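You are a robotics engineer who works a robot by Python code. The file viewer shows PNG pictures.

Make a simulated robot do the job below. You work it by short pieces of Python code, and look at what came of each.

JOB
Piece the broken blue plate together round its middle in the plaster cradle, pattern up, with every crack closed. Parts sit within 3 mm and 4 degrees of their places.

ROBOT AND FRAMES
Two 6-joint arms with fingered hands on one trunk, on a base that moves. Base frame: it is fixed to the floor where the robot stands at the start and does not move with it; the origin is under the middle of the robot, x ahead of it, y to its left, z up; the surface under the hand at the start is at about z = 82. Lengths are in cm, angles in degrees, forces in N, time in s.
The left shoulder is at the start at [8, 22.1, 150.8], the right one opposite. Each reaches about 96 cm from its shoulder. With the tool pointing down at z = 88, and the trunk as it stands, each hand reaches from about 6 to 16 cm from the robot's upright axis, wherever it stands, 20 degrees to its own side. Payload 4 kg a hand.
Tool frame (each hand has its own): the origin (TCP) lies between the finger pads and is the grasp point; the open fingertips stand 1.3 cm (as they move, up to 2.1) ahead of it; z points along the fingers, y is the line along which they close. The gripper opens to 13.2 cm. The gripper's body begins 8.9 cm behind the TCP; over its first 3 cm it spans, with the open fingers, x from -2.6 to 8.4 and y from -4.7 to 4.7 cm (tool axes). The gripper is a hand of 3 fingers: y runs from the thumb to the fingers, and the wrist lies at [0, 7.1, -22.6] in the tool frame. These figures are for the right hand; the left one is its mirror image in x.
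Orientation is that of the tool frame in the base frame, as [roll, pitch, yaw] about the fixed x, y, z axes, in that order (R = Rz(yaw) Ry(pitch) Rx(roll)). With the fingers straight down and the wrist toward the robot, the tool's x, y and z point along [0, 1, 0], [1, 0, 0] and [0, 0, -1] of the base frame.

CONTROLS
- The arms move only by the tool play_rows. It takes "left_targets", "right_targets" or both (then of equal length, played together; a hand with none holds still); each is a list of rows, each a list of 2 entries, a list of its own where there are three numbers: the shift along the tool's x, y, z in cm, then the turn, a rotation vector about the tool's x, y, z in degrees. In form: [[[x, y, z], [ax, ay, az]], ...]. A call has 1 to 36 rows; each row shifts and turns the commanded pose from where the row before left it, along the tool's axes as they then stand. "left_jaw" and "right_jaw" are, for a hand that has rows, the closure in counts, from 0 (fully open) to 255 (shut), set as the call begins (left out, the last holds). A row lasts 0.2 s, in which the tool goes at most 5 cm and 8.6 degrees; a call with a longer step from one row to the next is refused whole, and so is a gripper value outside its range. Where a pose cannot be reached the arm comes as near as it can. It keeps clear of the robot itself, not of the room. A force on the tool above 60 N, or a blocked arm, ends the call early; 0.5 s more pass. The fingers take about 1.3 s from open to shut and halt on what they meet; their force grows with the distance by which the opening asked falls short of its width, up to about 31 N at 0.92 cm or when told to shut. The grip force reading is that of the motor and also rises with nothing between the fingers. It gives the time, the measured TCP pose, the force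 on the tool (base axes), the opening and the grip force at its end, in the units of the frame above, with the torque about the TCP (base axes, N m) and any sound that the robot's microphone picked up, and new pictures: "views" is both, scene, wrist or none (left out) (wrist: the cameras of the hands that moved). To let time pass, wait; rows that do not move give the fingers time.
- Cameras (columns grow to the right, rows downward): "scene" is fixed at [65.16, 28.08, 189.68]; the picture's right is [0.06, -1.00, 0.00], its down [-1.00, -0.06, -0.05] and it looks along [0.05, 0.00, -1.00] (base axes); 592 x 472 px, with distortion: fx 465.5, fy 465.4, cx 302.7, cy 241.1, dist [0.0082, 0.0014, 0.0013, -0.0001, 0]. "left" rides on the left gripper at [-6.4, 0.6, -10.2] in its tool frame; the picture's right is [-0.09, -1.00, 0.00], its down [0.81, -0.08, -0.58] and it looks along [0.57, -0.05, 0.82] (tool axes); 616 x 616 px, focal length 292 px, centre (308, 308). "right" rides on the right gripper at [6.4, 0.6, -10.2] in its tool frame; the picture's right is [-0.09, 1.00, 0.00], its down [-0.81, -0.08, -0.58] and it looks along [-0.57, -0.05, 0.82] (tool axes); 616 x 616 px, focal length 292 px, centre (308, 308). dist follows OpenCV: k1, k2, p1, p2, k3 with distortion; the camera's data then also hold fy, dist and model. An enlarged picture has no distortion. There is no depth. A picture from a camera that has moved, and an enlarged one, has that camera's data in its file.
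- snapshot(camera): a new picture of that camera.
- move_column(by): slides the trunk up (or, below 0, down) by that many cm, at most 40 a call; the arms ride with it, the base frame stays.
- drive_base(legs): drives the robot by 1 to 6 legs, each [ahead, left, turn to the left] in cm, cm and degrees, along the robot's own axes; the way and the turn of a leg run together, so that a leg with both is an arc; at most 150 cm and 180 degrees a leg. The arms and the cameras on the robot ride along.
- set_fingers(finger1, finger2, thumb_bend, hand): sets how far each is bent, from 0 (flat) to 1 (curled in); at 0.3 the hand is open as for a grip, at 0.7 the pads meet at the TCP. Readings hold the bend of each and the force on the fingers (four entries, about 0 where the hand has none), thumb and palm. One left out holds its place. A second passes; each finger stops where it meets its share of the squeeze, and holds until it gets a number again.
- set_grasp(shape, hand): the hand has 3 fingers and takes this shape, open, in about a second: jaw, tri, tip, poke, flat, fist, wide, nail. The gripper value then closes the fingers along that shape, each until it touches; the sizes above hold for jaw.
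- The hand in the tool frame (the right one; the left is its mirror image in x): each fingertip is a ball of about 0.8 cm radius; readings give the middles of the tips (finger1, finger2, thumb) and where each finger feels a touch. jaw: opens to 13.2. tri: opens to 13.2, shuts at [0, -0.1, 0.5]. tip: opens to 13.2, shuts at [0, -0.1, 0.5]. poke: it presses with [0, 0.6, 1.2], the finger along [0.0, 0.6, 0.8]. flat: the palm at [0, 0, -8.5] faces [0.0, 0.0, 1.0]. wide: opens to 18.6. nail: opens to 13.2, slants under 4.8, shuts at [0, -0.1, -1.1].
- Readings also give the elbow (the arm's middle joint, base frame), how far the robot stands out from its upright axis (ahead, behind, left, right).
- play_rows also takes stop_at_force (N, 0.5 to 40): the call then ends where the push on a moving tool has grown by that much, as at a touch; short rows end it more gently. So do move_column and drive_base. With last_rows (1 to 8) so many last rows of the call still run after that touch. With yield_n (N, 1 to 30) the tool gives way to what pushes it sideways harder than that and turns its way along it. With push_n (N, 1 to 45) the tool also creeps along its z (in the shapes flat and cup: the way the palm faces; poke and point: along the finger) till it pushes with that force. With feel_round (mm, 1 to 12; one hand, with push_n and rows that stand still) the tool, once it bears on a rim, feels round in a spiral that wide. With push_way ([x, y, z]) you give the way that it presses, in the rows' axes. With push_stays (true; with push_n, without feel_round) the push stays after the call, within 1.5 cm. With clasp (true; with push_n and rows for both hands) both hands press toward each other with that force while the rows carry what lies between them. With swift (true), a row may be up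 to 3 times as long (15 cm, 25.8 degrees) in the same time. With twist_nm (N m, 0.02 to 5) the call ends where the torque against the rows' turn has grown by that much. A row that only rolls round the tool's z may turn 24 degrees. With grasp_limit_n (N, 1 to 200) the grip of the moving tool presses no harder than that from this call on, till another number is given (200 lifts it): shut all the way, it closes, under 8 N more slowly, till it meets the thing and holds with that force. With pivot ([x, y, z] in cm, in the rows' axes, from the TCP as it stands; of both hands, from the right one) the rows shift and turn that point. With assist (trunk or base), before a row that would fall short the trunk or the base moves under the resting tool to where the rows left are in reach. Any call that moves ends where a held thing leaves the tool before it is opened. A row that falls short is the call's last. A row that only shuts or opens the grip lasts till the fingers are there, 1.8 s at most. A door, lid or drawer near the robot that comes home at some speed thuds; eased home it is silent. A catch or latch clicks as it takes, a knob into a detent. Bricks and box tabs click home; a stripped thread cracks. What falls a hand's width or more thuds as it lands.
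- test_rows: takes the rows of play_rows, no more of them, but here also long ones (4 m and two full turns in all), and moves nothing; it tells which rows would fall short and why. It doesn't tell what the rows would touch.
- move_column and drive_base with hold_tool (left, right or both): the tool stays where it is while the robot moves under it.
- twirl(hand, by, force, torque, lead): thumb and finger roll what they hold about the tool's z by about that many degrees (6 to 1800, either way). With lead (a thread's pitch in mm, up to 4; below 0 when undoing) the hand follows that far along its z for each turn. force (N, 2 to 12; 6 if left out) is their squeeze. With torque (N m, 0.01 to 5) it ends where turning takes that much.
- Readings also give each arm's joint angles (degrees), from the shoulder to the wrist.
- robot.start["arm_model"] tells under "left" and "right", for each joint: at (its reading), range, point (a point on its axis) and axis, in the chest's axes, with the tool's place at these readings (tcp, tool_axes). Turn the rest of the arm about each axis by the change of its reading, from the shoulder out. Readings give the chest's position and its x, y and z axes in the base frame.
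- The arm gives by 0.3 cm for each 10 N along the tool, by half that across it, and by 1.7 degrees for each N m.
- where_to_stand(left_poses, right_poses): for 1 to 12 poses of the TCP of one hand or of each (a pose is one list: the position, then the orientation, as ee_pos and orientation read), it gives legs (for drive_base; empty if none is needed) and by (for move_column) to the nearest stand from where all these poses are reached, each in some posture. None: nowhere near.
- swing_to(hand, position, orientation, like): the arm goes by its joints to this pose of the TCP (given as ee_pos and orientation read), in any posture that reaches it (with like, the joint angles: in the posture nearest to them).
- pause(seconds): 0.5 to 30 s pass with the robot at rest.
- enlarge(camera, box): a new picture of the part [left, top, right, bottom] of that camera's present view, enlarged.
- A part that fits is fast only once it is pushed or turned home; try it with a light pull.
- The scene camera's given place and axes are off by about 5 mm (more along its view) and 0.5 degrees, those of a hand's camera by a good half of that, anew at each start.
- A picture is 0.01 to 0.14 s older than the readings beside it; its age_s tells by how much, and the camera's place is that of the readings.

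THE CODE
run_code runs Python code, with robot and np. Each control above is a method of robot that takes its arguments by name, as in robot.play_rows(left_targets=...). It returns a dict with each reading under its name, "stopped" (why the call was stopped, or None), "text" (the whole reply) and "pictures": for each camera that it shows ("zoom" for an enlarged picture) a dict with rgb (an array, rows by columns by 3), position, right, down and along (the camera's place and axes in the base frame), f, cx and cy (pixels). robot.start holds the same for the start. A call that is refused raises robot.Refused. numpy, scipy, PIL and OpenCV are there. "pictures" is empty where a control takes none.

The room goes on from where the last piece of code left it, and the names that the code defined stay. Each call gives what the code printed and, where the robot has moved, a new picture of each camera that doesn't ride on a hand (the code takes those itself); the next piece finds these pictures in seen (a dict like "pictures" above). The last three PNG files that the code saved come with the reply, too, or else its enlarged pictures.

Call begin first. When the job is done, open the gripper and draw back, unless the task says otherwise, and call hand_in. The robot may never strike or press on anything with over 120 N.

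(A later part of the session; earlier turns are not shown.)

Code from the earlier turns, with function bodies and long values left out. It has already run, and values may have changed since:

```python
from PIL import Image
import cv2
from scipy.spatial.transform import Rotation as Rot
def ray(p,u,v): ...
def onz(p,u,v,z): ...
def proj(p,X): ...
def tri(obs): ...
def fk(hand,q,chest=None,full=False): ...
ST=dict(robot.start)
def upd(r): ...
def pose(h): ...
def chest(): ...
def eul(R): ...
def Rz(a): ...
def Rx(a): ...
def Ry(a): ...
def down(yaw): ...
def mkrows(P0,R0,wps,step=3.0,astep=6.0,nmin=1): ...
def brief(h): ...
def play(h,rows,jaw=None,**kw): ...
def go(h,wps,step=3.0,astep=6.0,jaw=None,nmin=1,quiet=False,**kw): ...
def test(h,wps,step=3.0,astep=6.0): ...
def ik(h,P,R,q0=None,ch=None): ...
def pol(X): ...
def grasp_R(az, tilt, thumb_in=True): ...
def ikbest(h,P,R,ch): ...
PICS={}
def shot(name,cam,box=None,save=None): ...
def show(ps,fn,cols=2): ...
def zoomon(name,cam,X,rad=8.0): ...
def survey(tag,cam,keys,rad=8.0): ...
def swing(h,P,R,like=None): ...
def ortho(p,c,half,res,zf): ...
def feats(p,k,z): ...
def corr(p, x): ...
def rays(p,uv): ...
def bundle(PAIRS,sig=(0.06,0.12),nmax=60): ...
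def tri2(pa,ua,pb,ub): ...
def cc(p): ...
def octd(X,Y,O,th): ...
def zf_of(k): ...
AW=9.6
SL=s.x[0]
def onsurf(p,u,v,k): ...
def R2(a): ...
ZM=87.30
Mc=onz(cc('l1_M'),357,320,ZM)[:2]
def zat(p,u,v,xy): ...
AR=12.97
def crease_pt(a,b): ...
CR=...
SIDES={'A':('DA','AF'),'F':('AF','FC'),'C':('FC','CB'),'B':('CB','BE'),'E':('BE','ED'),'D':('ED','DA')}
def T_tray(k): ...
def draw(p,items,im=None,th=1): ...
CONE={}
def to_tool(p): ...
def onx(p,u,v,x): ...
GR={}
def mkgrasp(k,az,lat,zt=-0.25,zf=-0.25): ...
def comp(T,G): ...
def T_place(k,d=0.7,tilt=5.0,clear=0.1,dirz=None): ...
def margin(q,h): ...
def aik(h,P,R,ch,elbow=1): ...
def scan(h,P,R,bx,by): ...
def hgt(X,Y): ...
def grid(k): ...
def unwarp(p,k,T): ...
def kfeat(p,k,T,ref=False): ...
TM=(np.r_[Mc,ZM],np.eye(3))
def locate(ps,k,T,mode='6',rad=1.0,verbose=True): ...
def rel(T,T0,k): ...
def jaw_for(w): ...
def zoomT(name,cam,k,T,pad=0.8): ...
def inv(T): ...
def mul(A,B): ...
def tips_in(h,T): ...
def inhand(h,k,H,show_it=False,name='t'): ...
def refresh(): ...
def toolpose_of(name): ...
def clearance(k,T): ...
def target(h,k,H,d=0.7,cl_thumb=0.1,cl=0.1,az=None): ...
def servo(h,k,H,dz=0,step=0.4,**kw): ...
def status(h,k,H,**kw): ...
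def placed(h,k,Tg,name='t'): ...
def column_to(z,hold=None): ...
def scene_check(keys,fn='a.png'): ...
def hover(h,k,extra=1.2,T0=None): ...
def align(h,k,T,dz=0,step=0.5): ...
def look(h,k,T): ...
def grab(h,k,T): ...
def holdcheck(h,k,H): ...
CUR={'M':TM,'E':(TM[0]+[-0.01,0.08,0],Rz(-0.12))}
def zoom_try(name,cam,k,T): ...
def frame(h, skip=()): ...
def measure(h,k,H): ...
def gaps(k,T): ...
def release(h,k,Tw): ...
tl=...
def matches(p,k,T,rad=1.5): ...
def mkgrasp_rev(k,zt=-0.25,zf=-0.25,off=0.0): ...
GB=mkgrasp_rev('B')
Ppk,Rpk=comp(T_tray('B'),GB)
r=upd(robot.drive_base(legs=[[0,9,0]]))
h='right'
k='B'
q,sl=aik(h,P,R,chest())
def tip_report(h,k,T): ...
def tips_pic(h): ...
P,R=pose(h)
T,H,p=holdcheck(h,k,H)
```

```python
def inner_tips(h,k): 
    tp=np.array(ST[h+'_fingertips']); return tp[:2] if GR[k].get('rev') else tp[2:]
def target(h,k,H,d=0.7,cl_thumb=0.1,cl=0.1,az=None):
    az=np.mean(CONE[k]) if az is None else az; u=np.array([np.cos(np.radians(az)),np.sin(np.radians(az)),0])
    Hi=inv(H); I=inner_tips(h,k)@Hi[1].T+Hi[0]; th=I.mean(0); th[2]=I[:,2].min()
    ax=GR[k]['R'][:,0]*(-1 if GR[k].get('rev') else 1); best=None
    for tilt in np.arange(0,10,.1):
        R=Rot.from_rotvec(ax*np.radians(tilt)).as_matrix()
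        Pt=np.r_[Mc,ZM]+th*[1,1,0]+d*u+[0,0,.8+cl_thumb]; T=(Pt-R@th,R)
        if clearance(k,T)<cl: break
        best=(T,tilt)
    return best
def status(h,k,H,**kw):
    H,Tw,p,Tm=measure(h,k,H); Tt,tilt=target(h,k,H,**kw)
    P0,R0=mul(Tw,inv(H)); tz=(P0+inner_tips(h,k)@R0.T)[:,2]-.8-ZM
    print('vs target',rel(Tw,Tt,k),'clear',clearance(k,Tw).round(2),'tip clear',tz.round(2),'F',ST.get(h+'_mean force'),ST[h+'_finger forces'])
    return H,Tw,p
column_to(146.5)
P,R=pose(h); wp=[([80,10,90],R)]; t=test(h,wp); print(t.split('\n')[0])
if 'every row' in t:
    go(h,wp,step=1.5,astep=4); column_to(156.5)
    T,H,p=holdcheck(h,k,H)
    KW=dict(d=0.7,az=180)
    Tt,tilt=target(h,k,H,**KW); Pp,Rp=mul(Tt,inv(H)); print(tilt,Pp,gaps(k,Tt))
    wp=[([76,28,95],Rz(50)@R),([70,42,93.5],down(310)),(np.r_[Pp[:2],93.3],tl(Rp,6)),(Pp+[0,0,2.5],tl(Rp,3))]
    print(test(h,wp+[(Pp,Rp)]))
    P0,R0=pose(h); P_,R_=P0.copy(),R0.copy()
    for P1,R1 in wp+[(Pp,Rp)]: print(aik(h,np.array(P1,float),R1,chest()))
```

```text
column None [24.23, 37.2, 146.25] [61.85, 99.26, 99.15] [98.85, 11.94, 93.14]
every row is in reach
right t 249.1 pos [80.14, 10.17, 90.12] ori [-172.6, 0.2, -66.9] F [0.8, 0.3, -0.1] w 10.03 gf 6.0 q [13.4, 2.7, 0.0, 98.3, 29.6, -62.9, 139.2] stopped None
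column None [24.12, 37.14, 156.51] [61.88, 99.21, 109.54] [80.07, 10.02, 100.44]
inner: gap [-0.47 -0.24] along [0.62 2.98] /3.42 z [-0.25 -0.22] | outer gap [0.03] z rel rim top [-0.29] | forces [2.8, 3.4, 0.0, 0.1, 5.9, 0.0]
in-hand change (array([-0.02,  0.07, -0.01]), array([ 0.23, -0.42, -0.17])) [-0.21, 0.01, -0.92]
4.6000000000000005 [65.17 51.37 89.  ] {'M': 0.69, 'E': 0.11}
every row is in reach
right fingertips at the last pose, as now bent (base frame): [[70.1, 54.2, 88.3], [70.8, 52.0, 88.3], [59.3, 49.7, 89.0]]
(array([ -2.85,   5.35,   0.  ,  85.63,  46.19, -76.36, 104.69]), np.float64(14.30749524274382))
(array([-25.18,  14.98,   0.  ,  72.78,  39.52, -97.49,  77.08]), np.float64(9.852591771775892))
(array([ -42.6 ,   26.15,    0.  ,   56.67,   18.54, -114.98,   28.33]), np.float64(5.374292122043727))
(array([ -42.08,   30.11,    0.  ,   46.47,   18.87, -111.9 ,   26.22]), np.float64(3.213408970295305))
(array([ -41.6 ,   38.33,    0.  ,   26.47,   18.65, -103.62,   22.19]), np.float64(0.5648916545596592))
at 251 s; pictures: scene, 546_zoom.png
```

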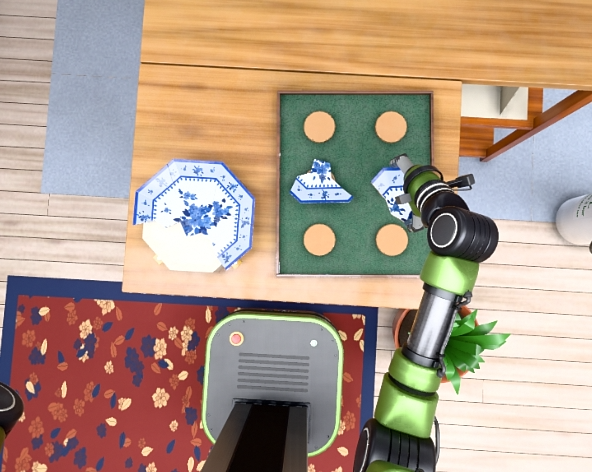

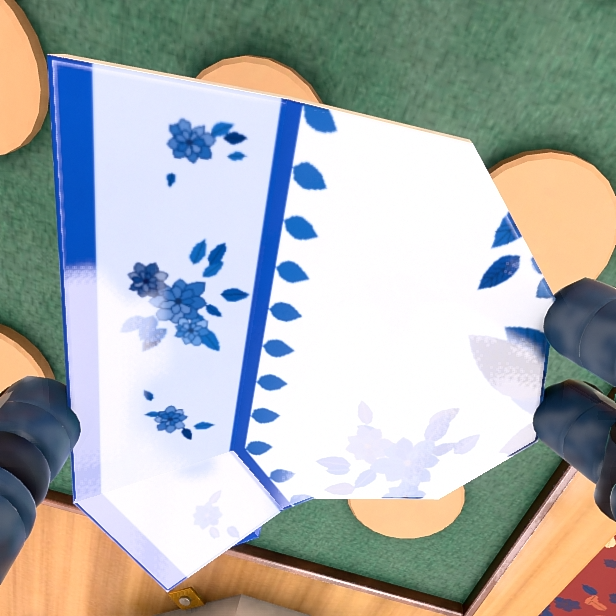

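```python
KW=dict(d=0.7,az=173)
Tt,tilt=target(h,k,H,**KW); Pp,Rp=mul(Tt,inv(H)); print(tilt,Pp,gaps(k,Tt))
wp=[([76,28,95],Rz(50)@R),([70,42,93.5],down(310)),(np.r_[Pp[:2],93],tl(Rp,7)),(Pp+[0,0,2.5],tl(Rp,3))]
t=test(h,wp+[(Pp,Rp)]); print(t)
if 'every row' in t:
    r=go(h,wp,step=1.5,astep=4)
    H,Tw,p=status(h,k,H,**KW); tip_report(h,k,mul(pose(h),H)); print(gaps(k,Tw))
    show([draw(cc(PICS['t']),[(k,mul(toolpose_of('t'),H),(255,0,0))]),shot('t2',h)],'a.png')
```

```text
4.6000000000000005 [65.17 51.46 89.  ] {'M': 0.65, 'E': 0.19}
every row is in reach
right fingertips at the last pose, as now bent (base frame): [[70.1, 54.3, 88.3], [70.9, 52.0, 88.3], [59.3, 49.8, 88.9]]
right t 261.8 pos [65.3, 51.57, 91.39] ori [179.4, -1.2, 106.6] F [0.6, -0.9, -0.8] w 9.87 gf 5.8 q [-43.4, 31.3, 0.0, 43.9, 18.7, -109.9, 27.3] stopped None
frame [ 0.09  0.08  0.02  0.07  0.04 -0.06]  M 442/455 E 700/711 D 512/519 A 503/505 F 95/100
vs target (array([ 0.04, -0.14,  2.46]), array([-0.37, -3.98,  0.18])) clear 2.49 tip clear [2.93 3.  ] F [0.02, -0.2, -1.16] [2.6, 3.3, 0.0, 0.1, 5.8, 0.0]
inner: gap [-0.45 -0.24] along [0.62 2.98] /3.42 z [-0.17 -0.19] | outer gap [0.04] z rel rim top [-0.28] | forces [2.6, 3.3, 0.0, 0.1, 5.8, 0.0]
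{'M': 0.68, 'E': 0.05}
at 262 s; pictures: scene, a.png
```

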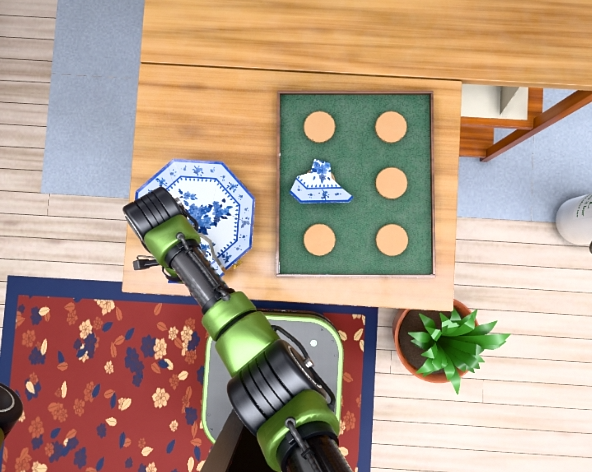

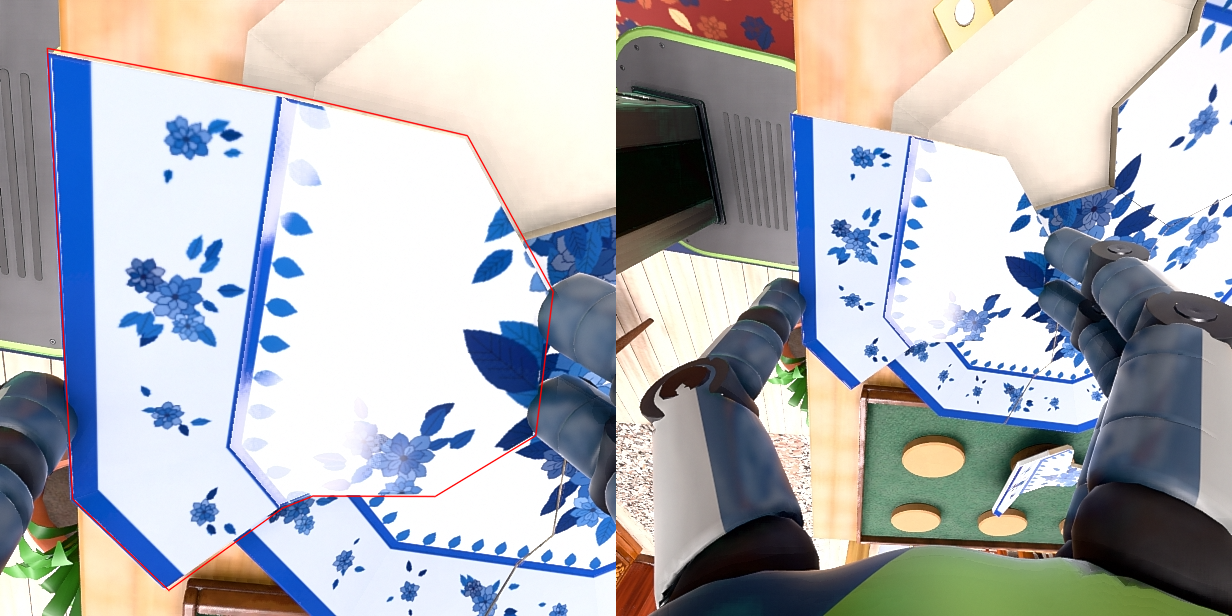

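```python
H=servo(h,k,H,0.9,**KW)
H=servo(h,k,H,0.03,step=0.25,**KW)
H,Tw,p=status(h,k,H,**KW); print(gaps(k,Tw))
show([PICS['m'],shot('t2',h)],'a.png')
```

```text
frame [ 0.08  0.07  0.01  0.07  0.03 -0.06]  M 399/409 E 707/719 D 479/486 A 544/546 F 103/110
now vs target (array([ 0.02, -0.15,  2.48]), array([-0.36, -3.98,  0.18])) tilt 4.3 M err (array([0.08, 0.07, 0.01]), array([ 0.07,  0.03, -0.06]))
right t 264.4 pos [65.17, 51.75, 89.88] ori [-176.9, -2.7, 106.5] F [-0.4, -0.6, -1.5] w 9.87 gf 5.8 q [-42.3, 38.5, 0.0, 27.2, 19.9, -104.0, 22.8] stopped None
frame [-0.01  0.24  0.01 -0.03  0.07  0.05]  M 266/272 E 920/933 D 395/403 A 104/104 F 6/7
now vs target (array([-0.09,  0.  ,  0.96]), array([ 0.1 , -0.07,  0.29])) tilt 4.3 M err (array([-0.01,  0.24,  0.01]), array([-0.03,  0.07,  0.05]))
right t 266.4 pos [65.33, 51.65, 89.12] ori [-176.7, -2.7, 106.0] F [-0.9, 0.3, -0.8] w 9.87 gf 6.2 q [-42.1, 45.4, 0.0, 11.2, 19.6, -95.6, 20.1] stopped None
frame [ 0.12  0.16 -0.12 -0.2   0.14 -0.13]  M 300/300 E 963/975 D 300/301 A 7/7
vs target (array([-0.11, -0.14,  0.16]), array([ 0.41, -0.02, -0.19])) clear 0.2 tip clear [0.28 0.28] F [-0.38, 0.13, -1.22] [2.2, 3.6, 0.1, 0.0, 5.8, 0.0]
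{'M': 0.79, 'E': 0.08}
at 267 s; pictures: scene, a.png
```

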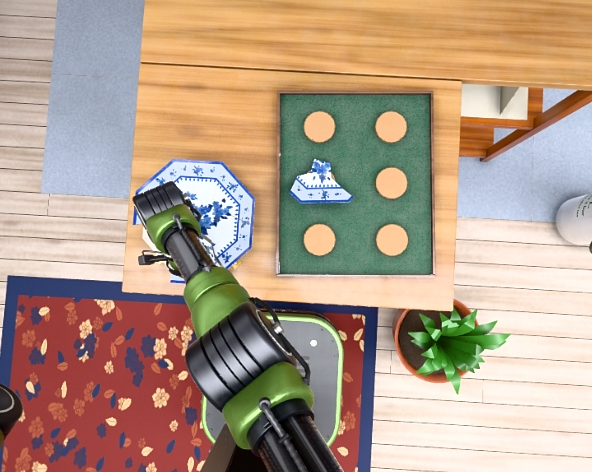

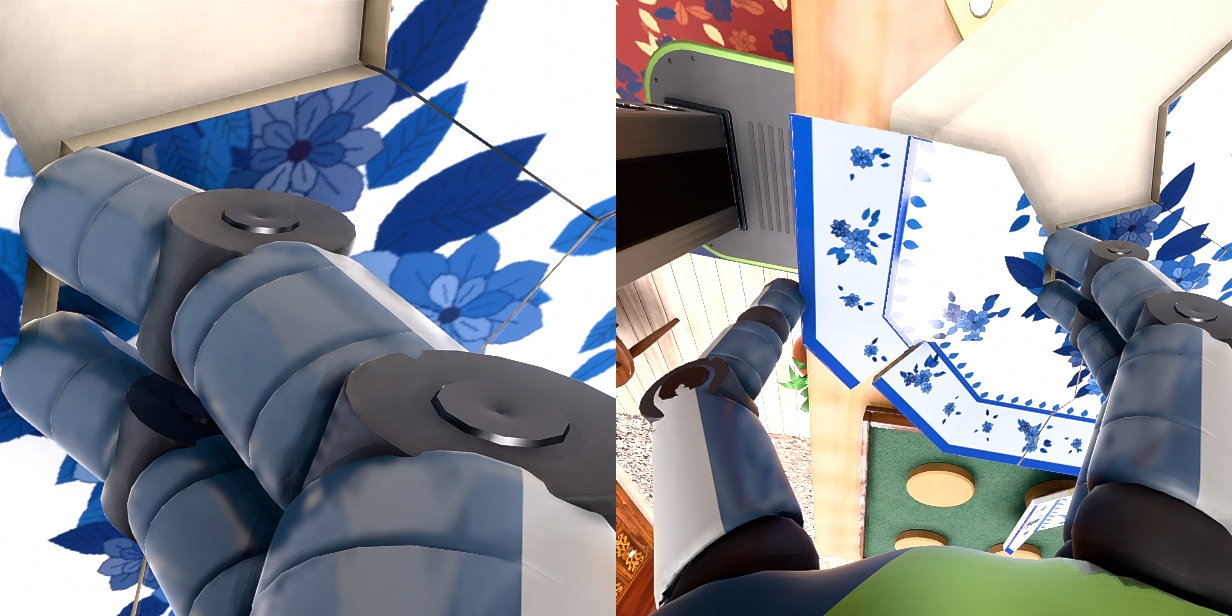

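```python
P,R=pose(h); go(h,[(P+[0,0.1,1.8],R)],step=.4)
column_to(ST['chest position'][2]-1.0)
H=servo(h,k,H,0.6,**KW)
H=servo(h,k,H,0.03,step=0.25,**KW)
H,Tw,p=status(h,k,H,**KW); print(gaps(k,Tw)); tip_report(h,k,mul(pose(h),H))
show([PICS['m'],shot('t2',h)],'a.png')
```

```text
STOPPED stopped in row 5 (right hand): the held thing left the tool; the commanded pose is now the measured one
right t 268.3 pos [65.34, 51.84, 90.07] ori [-176.6, -2.7, 106.0] F [-0.4, 0.4, 0.3] w 7.84 gf 0.0 q [-42.2, 39.4, 0.0, 25.7, 20.1, -103.5, 23.1] stopped stopped in row 5 (right hand): the held thing left the tool; the commanded pose is now the measured one
column None [24.13, 37.43, 155.88] [61.82, 99.2, 108.73] [65.33, 51.71, 89.51]
frame [ 0.06  0.14 -0.02  0.11  0.01 -0.26]  M 1531/1540 E 762/782 D 584/609 A 4/10 F 0/1
Traceback (most recent call last):
  File "code55", line 4, in <module>
    H=servo(h,k,H,0.6,**KW)
  File "code28", line 15, in servo
    Tt,tilt=target(h,k,H,**kw); print('now vs target',rel(Tw,Tt,k),'tilt',round(tilt,1),'M err',rel(Tm,TM,'M'))
    ^^^^^^^
TypeError: cannot unpack non-iterable NoneType object
at 272 s; pictures: scene, 620_zoom.png, 622_zoom.png, 624_zoom.png
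```

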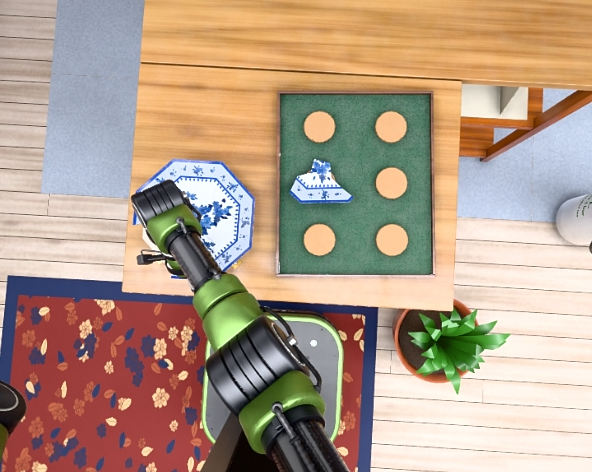

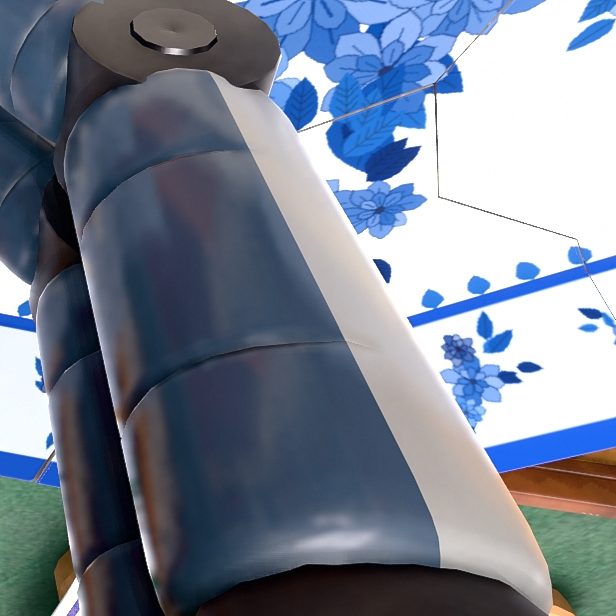

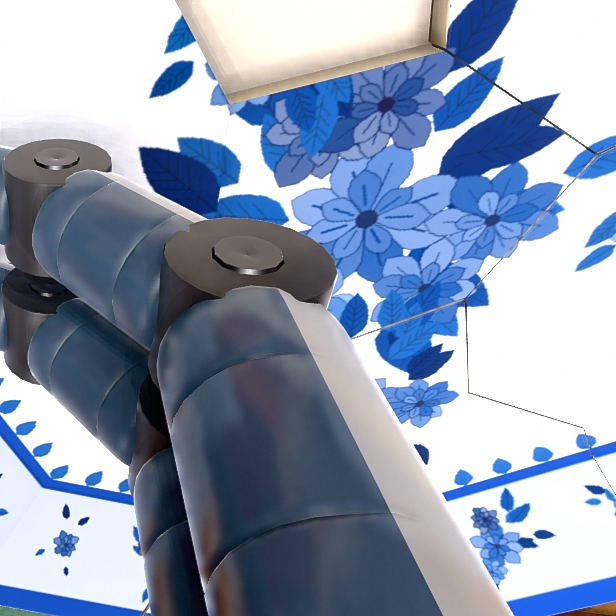

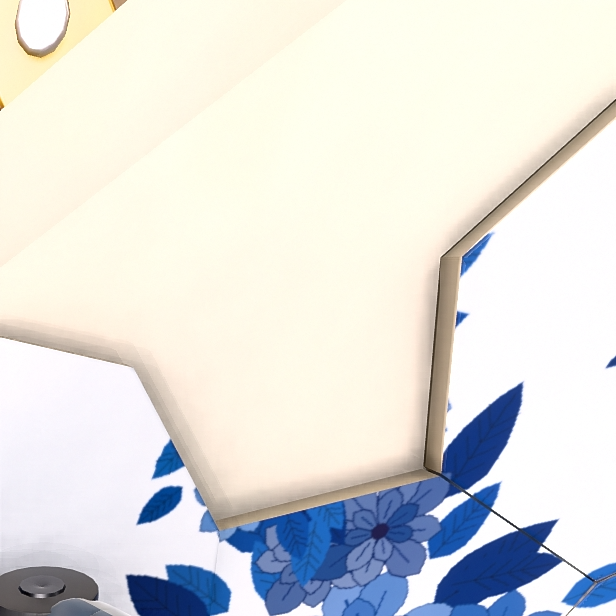

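```python
print(ST['text'][:900])
P,R=pose(h); go(h,[(P+[0,0,2],R)],step=.5)
wp=[(P+[0,0,4],tl(R,7)),([70,42,96],down(310)),([76,22,100],down(250))]; print(test(h,wp).split('\n')[0]); go(h,wp,step=2,astep=5,jaw=30)
def scene_check(keys,fn='a.png',mode='3'):
    p=cc(shot('sc_now','scene',[112,152,280,287])); out={}
    for kk in keys:
        T=locate(p,kk,CUR.get(kk,TM),verbose=False,mode=mode)
        if T is not None: out[kk]=T; print(kk,rel(T,TM,kk))
    Image.fromarray(cv2.resize(p['rgb'],None,fx=1.6,fy=1.6,interpolation=cv2.INTER_CUBIC)).save(fn); return out
o=scene_check('MEDAFB')
```

```text
t: 270.0
left_ee_pos: [61.86, 99.21, 108.73]
left_orientation: [175.1, -0.2, -120.2]
left_contact_force: [-0.1, 0.9, -0.3]
left_mean force: [0.24, -0.04, 0.59]
left_moment: [0.03, -0.01, -0.01]
left_grip_width: 11.37
left_grip_force: 0.0
left_shape: jaw
left_bend: [0.35, 0.35, 0.36]
left_finger forces: [0.0, 0.0, 0.0, 0.0, 0.0, 0.0]
left_fingertips: [[-1.23, 6.6, 0.51], [1.25, 6.66, 0.49], [0.09, -6.7, 0.45]]
left_joint angles: [58.9, 20.2, 0.0, 92.8, 37.3, -108.3, 104.4]
left_elbow: [40.31, 73.67, 121.51]
right_ee_pos: [65.24, 51.76, 89.59]
right_orientation: [-176.1, -2.8, 106.0]
right_contact_force: [1.0, -0.8, 7.9]
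right_mean force: [-0.58, -0.37, 7.67]
right_moment: [-0.09, 0.35, 0.03]
right_grip_width: 4.2
right_grip_force: 0.1
right_shape: jaw
right_bend: [0.64, 0.64, 0.49]
right_finger forces: [0.1, 0.0, 0.0, 0.0, 10.3, 0.0]
right_fingertips: [[1.2, 1.76, 0.6], [-1.21, 1.7, 0.61]
right t 275.4 pos [65.29, 51.8, 91.07] ori [-176.6, -2.8, 105.9] F [-2.5, 0.4, -0.2] w 2.88 gf 5.9 q [-42.2, 35.1, 0.0, 37.2, 21.0, -110.4, 25.8] stopped None
every row is in reach
right t 281.7 pos [76.07, 21.96, 100.07] ori [-179.7, -0.2, -19.8] F [0.1, 0.8, -0.4] w 11.66 gf 0.1 q [0.1, 5.1, 0.0, 97.6, 37.5, -87.0, 113.2] stopped None
M (array([-0.01,  0.  ,  0.  ]), array([0.  , 0.  , 0.02]))
E (array([0.03, 0.03, 0.  ]), array([0.  , 0.  , 0.28]))
D (array([-0.  ,  0.02,  0.02]), array([-0.1 , -0.05,  0.04]))
A (array([-0.08,  0.02, -0.02]), array([ 0.09,  0.03, -0.16]))
F (array([-0.05, -0.03, -0.01]), array([-0.02, -0.03, -0.06]))
B (array([0.04, 0.  , 0.  ]), array([0.  , 0.  , 0.49]))
at 282 s; pictures: scene, a.png
```

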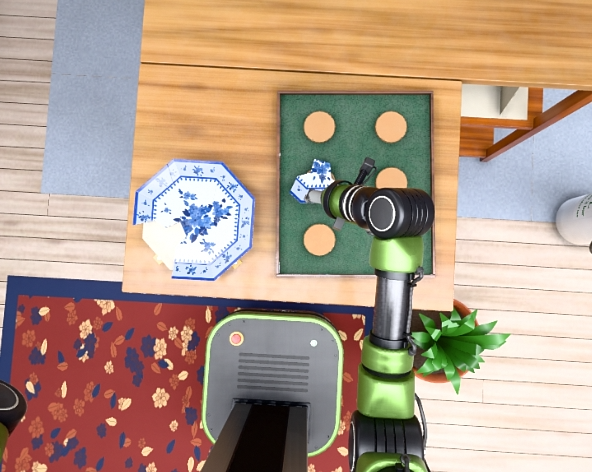

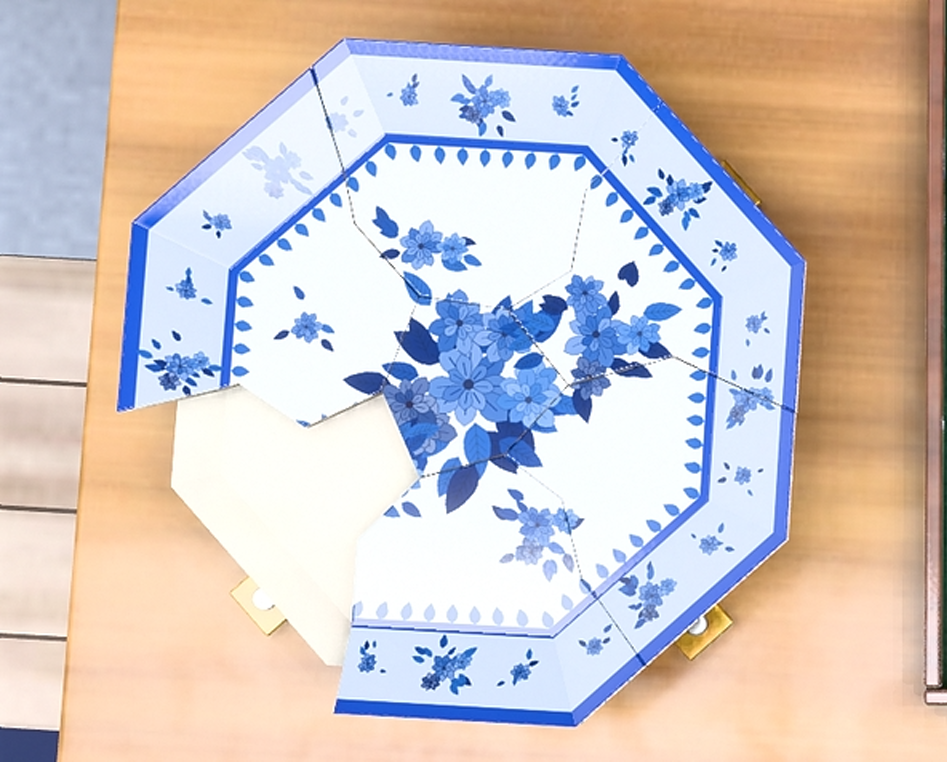

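```python
for kk in 'EDAFB': CUR[kk]=o[kk]
k='C'
for d_ in (0.7,0.9,1.1):
    print(d_,[(a,gaps(k,T_place(k,d=d_,tilt=3.5,dirz=a))) for a in (124,127,130,133)])
Ppk,Rpk=comp(T_tray(k),GR[k]); Ppl,Rpl=comp(T_place(k,d=0.9,tilt=3.5),GR[k])
for bx,by in [(24,37),(24,33),(24,30)]:
    for nm,(P,R) in (('pick',(Ppk,Rpk)),('place',(Ppl,Rpl))):
        out=[]
        for cz in np.arange(135,159.1,3):
            q,sl=aik('right',P,R,(np.array([bx+.4,by,cz]),np.eye(3)))
            if q is not None: out.append((int(cz),round(q[5]),round(q[6]),round(float(sl),1)))
        print(bx,by,nm,out)
```

```text
0.7 [(124, {'M': 0.71, 'F': 0.02, 'B': 0.14}), (127, {'M': 0.71, 'F': 0.05, 'B': 0.1}), (130, {'M': 0.7, 'F': 0.09, 'B': 0.06}), (133, {'M': 0.69, 'F': 0.12, 'B': 0.03})]
0.9 [(124, {'M': 0.91, 'F': 0.04, 'B': 0.19}), (127, {'M': 0.9, 'F': 0.08, 'B': 0.14}), (130, {'M': 0.9, 'F': 0.13, 'B': 0.09}), (133, {'M': 0.89, 'F': 0.18, 'B': 0.05})]
1.1 [(124, {'M': 1.11, 'F': 0.06, 'B': 0.24}), (127, {'M': 1.1, 'F': 0.11, 'B': 0.18}), (130, {'M': 1.09, 'F': 0.17, 'B': 0.13}), (133, {'M': 1.08, 'F': 0.23, 'B': 0.07})]
24 37 pick [(135, -78, -174, 15.9), (138, -74, -174, 14.5), (141, -69, -173, 12.9), (144, -64, -173, 11.3), (147, -59, -173, 9.5), (150, -53, -172, 7.6), (153, -48, -172, 5.7), (156, -41, -171, 3.7), (159, -32, -170, 1.6)]
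24 37 place [(135, -110, -92, 10.6), (138, -107, -89, 9.4), (141, -103, -86, 8.1), (144, -99, -83, 6.7), (147, -94, -80, 5.2), (150, -89, -77, 3.6), (153, -83, -73, 1.9), (156, -73, -65, 0.1)]
24 33 pick [(135, -78, -169, 15.2), (138, -73, -169, 13.7), (141, -69, -168, 12.2), (144, -64, -168, 10.5), (147, -59, -167, 8.8), (150, -53, -166, 6.9), (153, -47, -166, 5.0), (156, -40, -164, 3.0), (159, -31, -162, 1.0)]
24 33 place [(135, -108, -88, 7.5), (138, -104, -85, 6.4), (141, -100, -82, 5.1), (144, -96, -79, 3.8), (147, -90, -75, 2.3), (150, -83, -70, 0.8)]
24 30 pick [(135, -78, -166, 14.4), (138, -73, -166, 13.0), (141, -68, -165, 11.5), (144, -63, -164, 9.8), (147, -58, -163, 8.1), (150, -53, -162, 6.3), (153, -46, -161, 4.4), (156, -39, -159, 2.4), (159, -28, -155, 0.3)]
24 30 place [(135, -106, -84, 5.1), (138, -101, -81, 4.0), (141, -97, -78, 2.8), (144, -91, -74, 1.5), (147, -82, -68, 0.1)]
at 282 s; pictures: none, as the robot has not moved
```

```python
P,R=pose(h); wp=[([76,8,118],down(230))]; print(test(h,wp).split('\n')[0]); go(h,wp)
r=upd(robot.drive_base(legs=[[0,-5,0]])); print(r['stopped'],r['robot x, y, heading'],r['right_ee_pos'])
P=np.array([78,16,118.]); R=grasp_R(165,5)
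q,sl=aik(h,P,R,chest()); print(q,sl)
swing(h,P,R,q)
column_to(143.5)
T=hover(h,k)
if T is not None:
    T=align(h,k,T,1.2); T=align(h,k,T,-0.12,0.3); T,H,p=look(h,k,T)
    Image.fromarray(tips_pic(h)).save('a.png')
```

```text
every row is in reach
right t 283.8 pos [76.07, 8.09, 118.06] ori [-179.9, 0.1, -40.3] F [0.5, -0.1, -0.6] w 11.66 gf 0.0 q [17.9, 14.8, 0.0, 117.3, 39.1, -109.2, 133.5] stopped None
None [23.64, 32.04, 0.3] [76.07, 3.29, 118.18]
[  -7.24   15.75    0.    116.49  -12.11  -99.22 -162.86] 27.829464591402214
right t 291.9 pos [78.04, 16.02, 118.15] ori [174.9, 0.1, -104.9] F [-0.3, -0.4, -0.2] w 11.66 gf 0.1 q [-9.6, 15.8, 0.0, 117.0, -13.9, -100.0, -161.7] stopped None
column None [24.29, 32.21, 143.57] [61.98, 94.17, 96.36] [78.05, 16.02, 105.97]
every row is in reach
right t 296.9 pos [84.6, 25.69, 89.16] ori [171.8, -0.2, -85.6] F [-0.6, -0.9, -0.3] w 11.43 gf 0.0 q [-17.4, 20.4, 0.0, 80.5, -7.4, -69.9, -166.2] stopped None
C inliers 2237 / 2270 med 0.005
(array([ 0.05, -0.19, -0.12]), array([ 0.03,  0.  , -0.09]))
right t 299.3 pos [84.51, 25.69, 87.0] ori [171.8, -0.1, -85.6] F [0.2, 0.1, -0.4] w 11.43 gf 0.0 q [-17.3, 20.2, 0.0, 77.6, -7.5, -66.8, -165.9] stopped None
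right t 301.4 pos [84.54, 25.73, 85.9] ori [171.8, 0.0, -85.6] F [-0.5, 0.7, -0.1] w 11.43 gf 0.1 q [-17.3, 20.1, 0.0, 75.4, -7.7, -64.5, -165.5] stopped None
inner: gap [0.62] along [1.01] /3.66 z [-0.43] | outer gap [0.64 0.59] z rel rim top [-0.21 -0.34] | forces [0.1, 0.0, 0.0, 0.0, 0.2, 0.0]
at 302 s; pictures: scene, a.png
```

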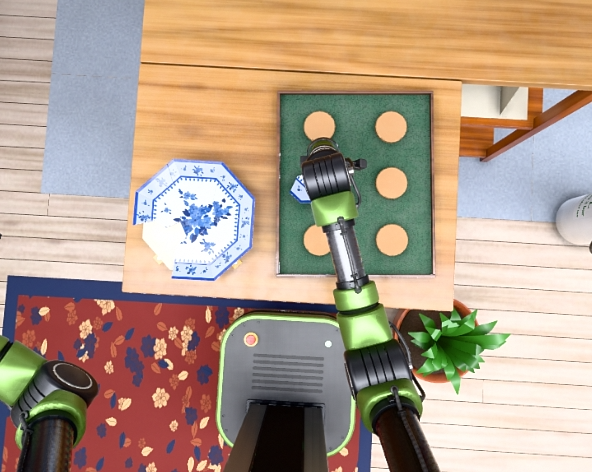

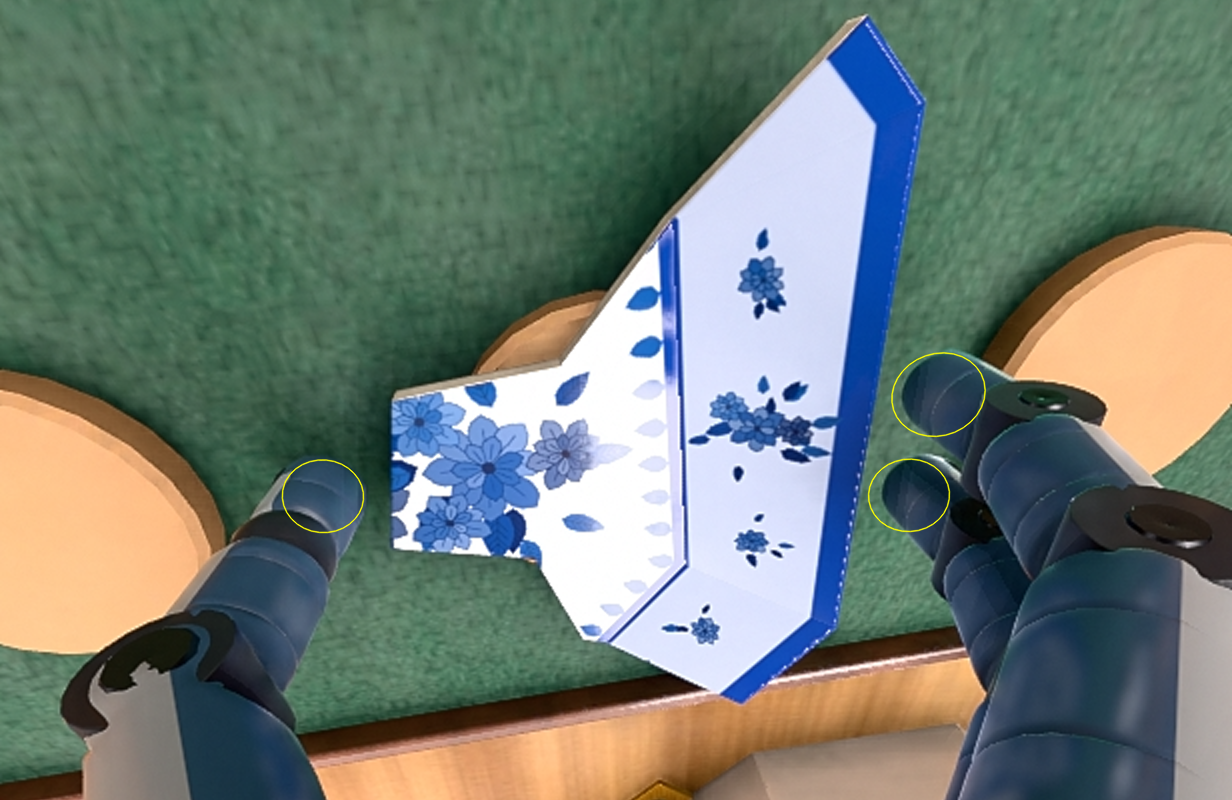

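```python
T,H,p=grab(h,k,T)
P,R=pose(h); go(h,[(P+[0,0,1.2],R)],step=0.4)
T,H,p=holdcheck(h,k,H); upd(robot.pause(seconds=1.5)); T,H,p=holdcheck(h,k,H)
KW=dict(d=1.05,az=129)
Tt,tilt=target(h,k,H,**KW); Pp,Rp=mul(Tt,inv(H)); print(tilt,Pp,gaps(k,Tt))
P,R=pose(h); wp=[(np.r_[P[:2],93],R),(np.r_[Pp[:2],93],Rp),(Pp+[0,0,2.2],Rp)]
print(test(h,wp+[(Pp,Rp)]))
Image.fromarray(tips_pic(h)).save('a.png')
```

```text
right t 303.6 pos [84.45, 25.69, 85.59] ori [171.8, -0.1, -85.7] F [-0.6, 0.7, 0.1] w 9.48 gf 6.4 q [-17.3, 20.1, 0.0, 75.4, -7.7, -64.4, -165.5] stopped None
inner: gap [-0.16] along [1.28] /3.66 z [-0.25] | outer gap [-0.23 -0.18] z rel rim top [-0.44 -0.44] | forces [3.0, 3.1, 0.0, 0.0, 6.1, 0.0]
moved by closing (array([0.04, 0.02, 0.01]), array([0.  , 0.01, 0.51]))
right t 305.3 pos [84.39, 25.69, 86.88] ori [171.8, -0.1, -85.6] F [-0.2, -0.2, -1.0] w 9.43 gf 6.1 q [-17.3, 20.1, 0.0, 77.3, -7.6, -66.4, -165.9] stopped None
inner: gap [-0.16] along [1.29] /3.66 z [-0.22] | outer gap [-0.22 -0.17] z rel rim top [-0.43 -0.43] | forces [3.0, 3.1, 0.1, 0.0, 5.7, 0.0]
in-hand change (array([-0.01, -0.  ,  0.02]), array([-0.12, -0.04, -0.06])) [-0.23, 0.12, -0.88]
inner: gap [-0.16] along [1.29] /3.66 z [-0.22] | outer gap [-0.22 -0.17] z rel rim top [-0.43 -0.43] | forces [3.0, 3.1, 0.2, 0.1, 5.8, 0.0]
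in-hand change (array([-0.,  0., -0.]), array([-0.01,  0.01, -0.  ])) [-0.17, -0.1, -0.61]
3.8000000000000003 [67.98 59.98 89.03] {'M': 1.05, 'F': 0.14, 'B': 0.14}
every row is in reach
right fingertips at the last pose, as now bent (base frame): [[63.4, 63.1, 89.0], [65.1, 64.8, 89.0], [72.0, 56.0, 88.2]]
at 308 s; pictures: scene, a.png
```

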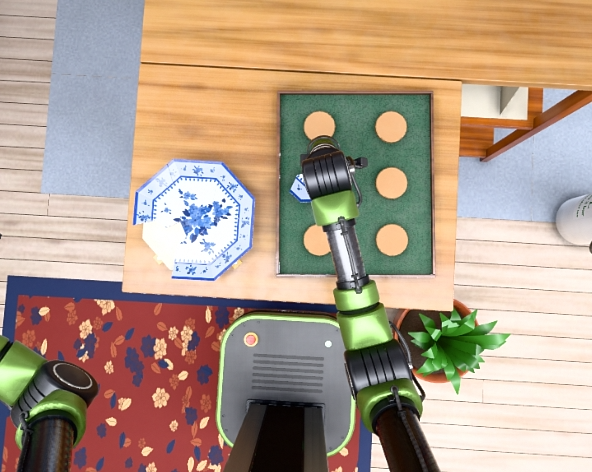

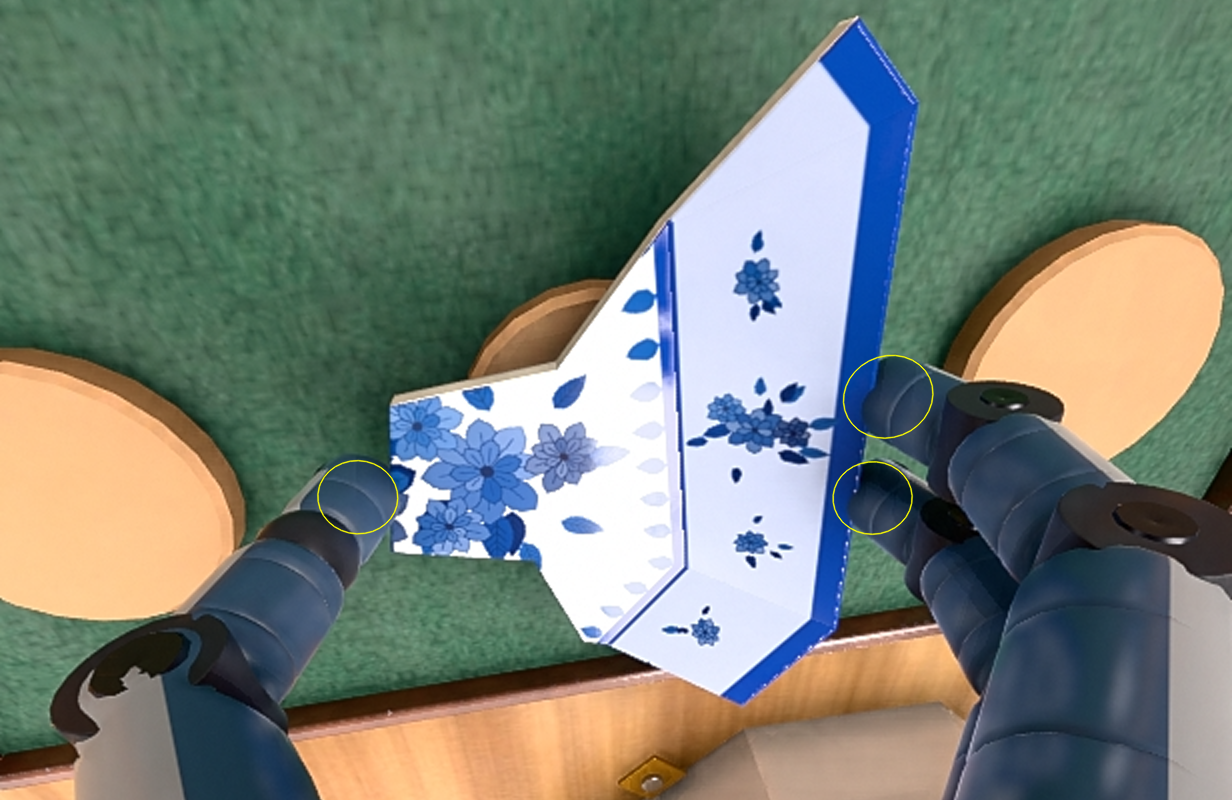

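```python
r=go(h,wp,step=1.5,astep=4)
if not r['stopped']:
    H=servo(h,k,H,1.0,**KW)
    if not ST['stopped']:
        H,Tw,p=status(h,k,H,**KW); tip_report(h,k,mul(pose(h),H)); print(gaps(k,Tw))
show([draw(cc(PICS['t']),[(k,mul(toolpose_of('t'),H),(255,0,0))]),shot('t2',h)],'a.png')
```

```text
right t 314.9 pos [68.22, 60.13, 91.31] ori [175.6, -0.3, -135.5] F [-0.6, 0.3, -1.7] w 9.42 gf 6.0 q [-58.7, 43.2, 0.0, 45.9, -34.7, -97.7, -77.7] stopped None
frame [ 0.05  0.2  -0.02  0.12 -0.08  0.06]  M 1870/1886 E 39/39 D 532/538 A 153/164 F 837/852 B 698/710
now vs target (array([ 0.33, -0.07,  2.3 ]), array([-0.4 ,  0.43,  0.38])) tilt 3.3 M err (array([ 0.05,  0.2 , -0.02]), array([ 0.12, -0.08,  0.06]))
right t 316.7 pos [67.83, 60.02, 90.05] ori [175.6, 0.3, -135.6] F [-0.1, -0.2, -0.8] w 9.42 gf 6.4 q [-59.1, 42.7, 0.0, 44.6, -34.6, -96.0, -76.0] stopped None
frame [ 0.    0.07 -0.08  0.12 -0.04 -0.04]  M 1746/1754 E 13/14 D 60/68 A 54/75 F 1160/1181 B 690/705
vs target (array([-0.03, -0.  ,  0.98]), array([ 0.04, -0.03,  0.38])) clear 1.07 tip clear [1.08] F [0.32, 0.0, -1.14] [2.8, 2.9, 0.0, 0.0, 5.4, 0.1]
inner: gap [-0.15] along [1.35] /3.66 z [-0.15] | outer gap [-0.2  -0.16] z rel rim top [-0.44 -0.43] | forces [2.8, 2.9, 0.0, 0.0, 5.4, 0.1]
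{'M': 1.04, 'F': 0.13, 'B': 0.15}
at 317 s; pictures: scene, a.png
```

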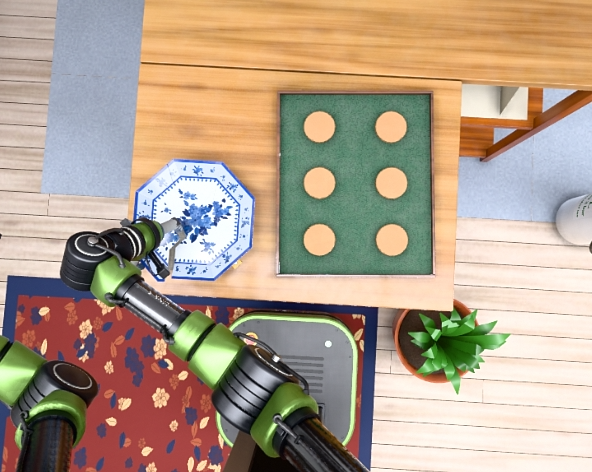

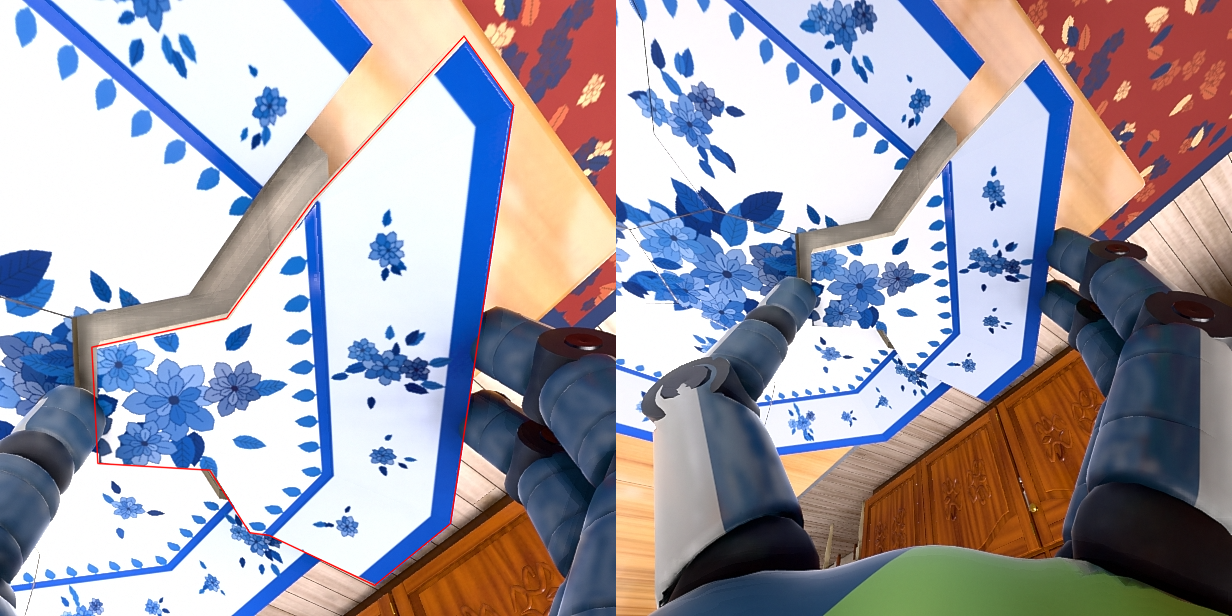

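```python
H=servo(h,k,H,0.02,step=0.25,**KW)
H,Tw,p=status(h,k,H,**KW); g=gaps(k,Tw); print(g)
if min(g.values())<0.09 and not ST['stopped']:
    H=servo(h,k,H,0.02,step=0.25,**KW); H,Tw,p=status(h,k,H,**KW); g=gaps(k,Tw); print(g)
if min(g.values())>=0.08 and clearance(k,Tw)<0.25:
    Tw=release(h,k,Tw); CUR[k]=Tw
else: show([PICS['m'],shot('t2',h)],'a.png')
```

```text
frame [ 0.01  0.07 -0.09  0.12 -0.04 -0.04]  M 1838/1856 E 15/15 D 68/72 A 64/97 F 1161/1172 B 674/706
now vs target (array([-0.02, -0.  ,  0.98]), array([ 0.03, -0.02,  0.38])) tilt 3.3 M err (array([ 0.01,  0.07, -0.09]), array([ 0.12, -0.04, -0.04]))
right t 319.0 pos [67.89, 60.03, 88.98] ori [175.6, 0.2, -136.1] F [0.2, -0.6, -1.2] w 9.42 gf 5.6 q [-59.0, 43.5, 0.0, 41.3, -34.4, -94.3, -74.3] stopped None
frame [-0.01  0.15 -0.08  0.2  -0.07 -0.08]  M 1718/1742 E 4/4 D 53/55 A 114/118 F 1255/1272 B 711/728
vs target (array([ 0.01, -0.02, -0.05]), array([-0.92,  0.94, -0.03])) clear -0.0 tip clear [0.06] F [0.05, -0.33, -0.66] [2.7, 3.4, 0.0, 0.0, 5.5, 0.0]
{'M': 1.02, 'F': 0.14, 'B': 0.13}
right t 321.1 pos [67.89, 60.03, 89.01] ori [175.6, 0.2, -136.1] F [-0.5, -0.8, 0.5] w 10.84 gf 0.1 q [-59.0, 43.5, 0.0, 41.3, -34.4, -94.3, -74.3] stopped None
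[]
frame [-0.    0.14 -0.08  0.19 -0.07 -0.09]  M 1627/1640 E 4/4 D 39/39 A 98/100 F 1187/1204 B 657/672
C inliers 2146 / 2155 med 0.005
C vs home (array([-0.03, -0.06, -0.01]), array([-0.12,  0.09,  0.13])) clear -0.02
at 322 s; pictures: scene, a.png
```

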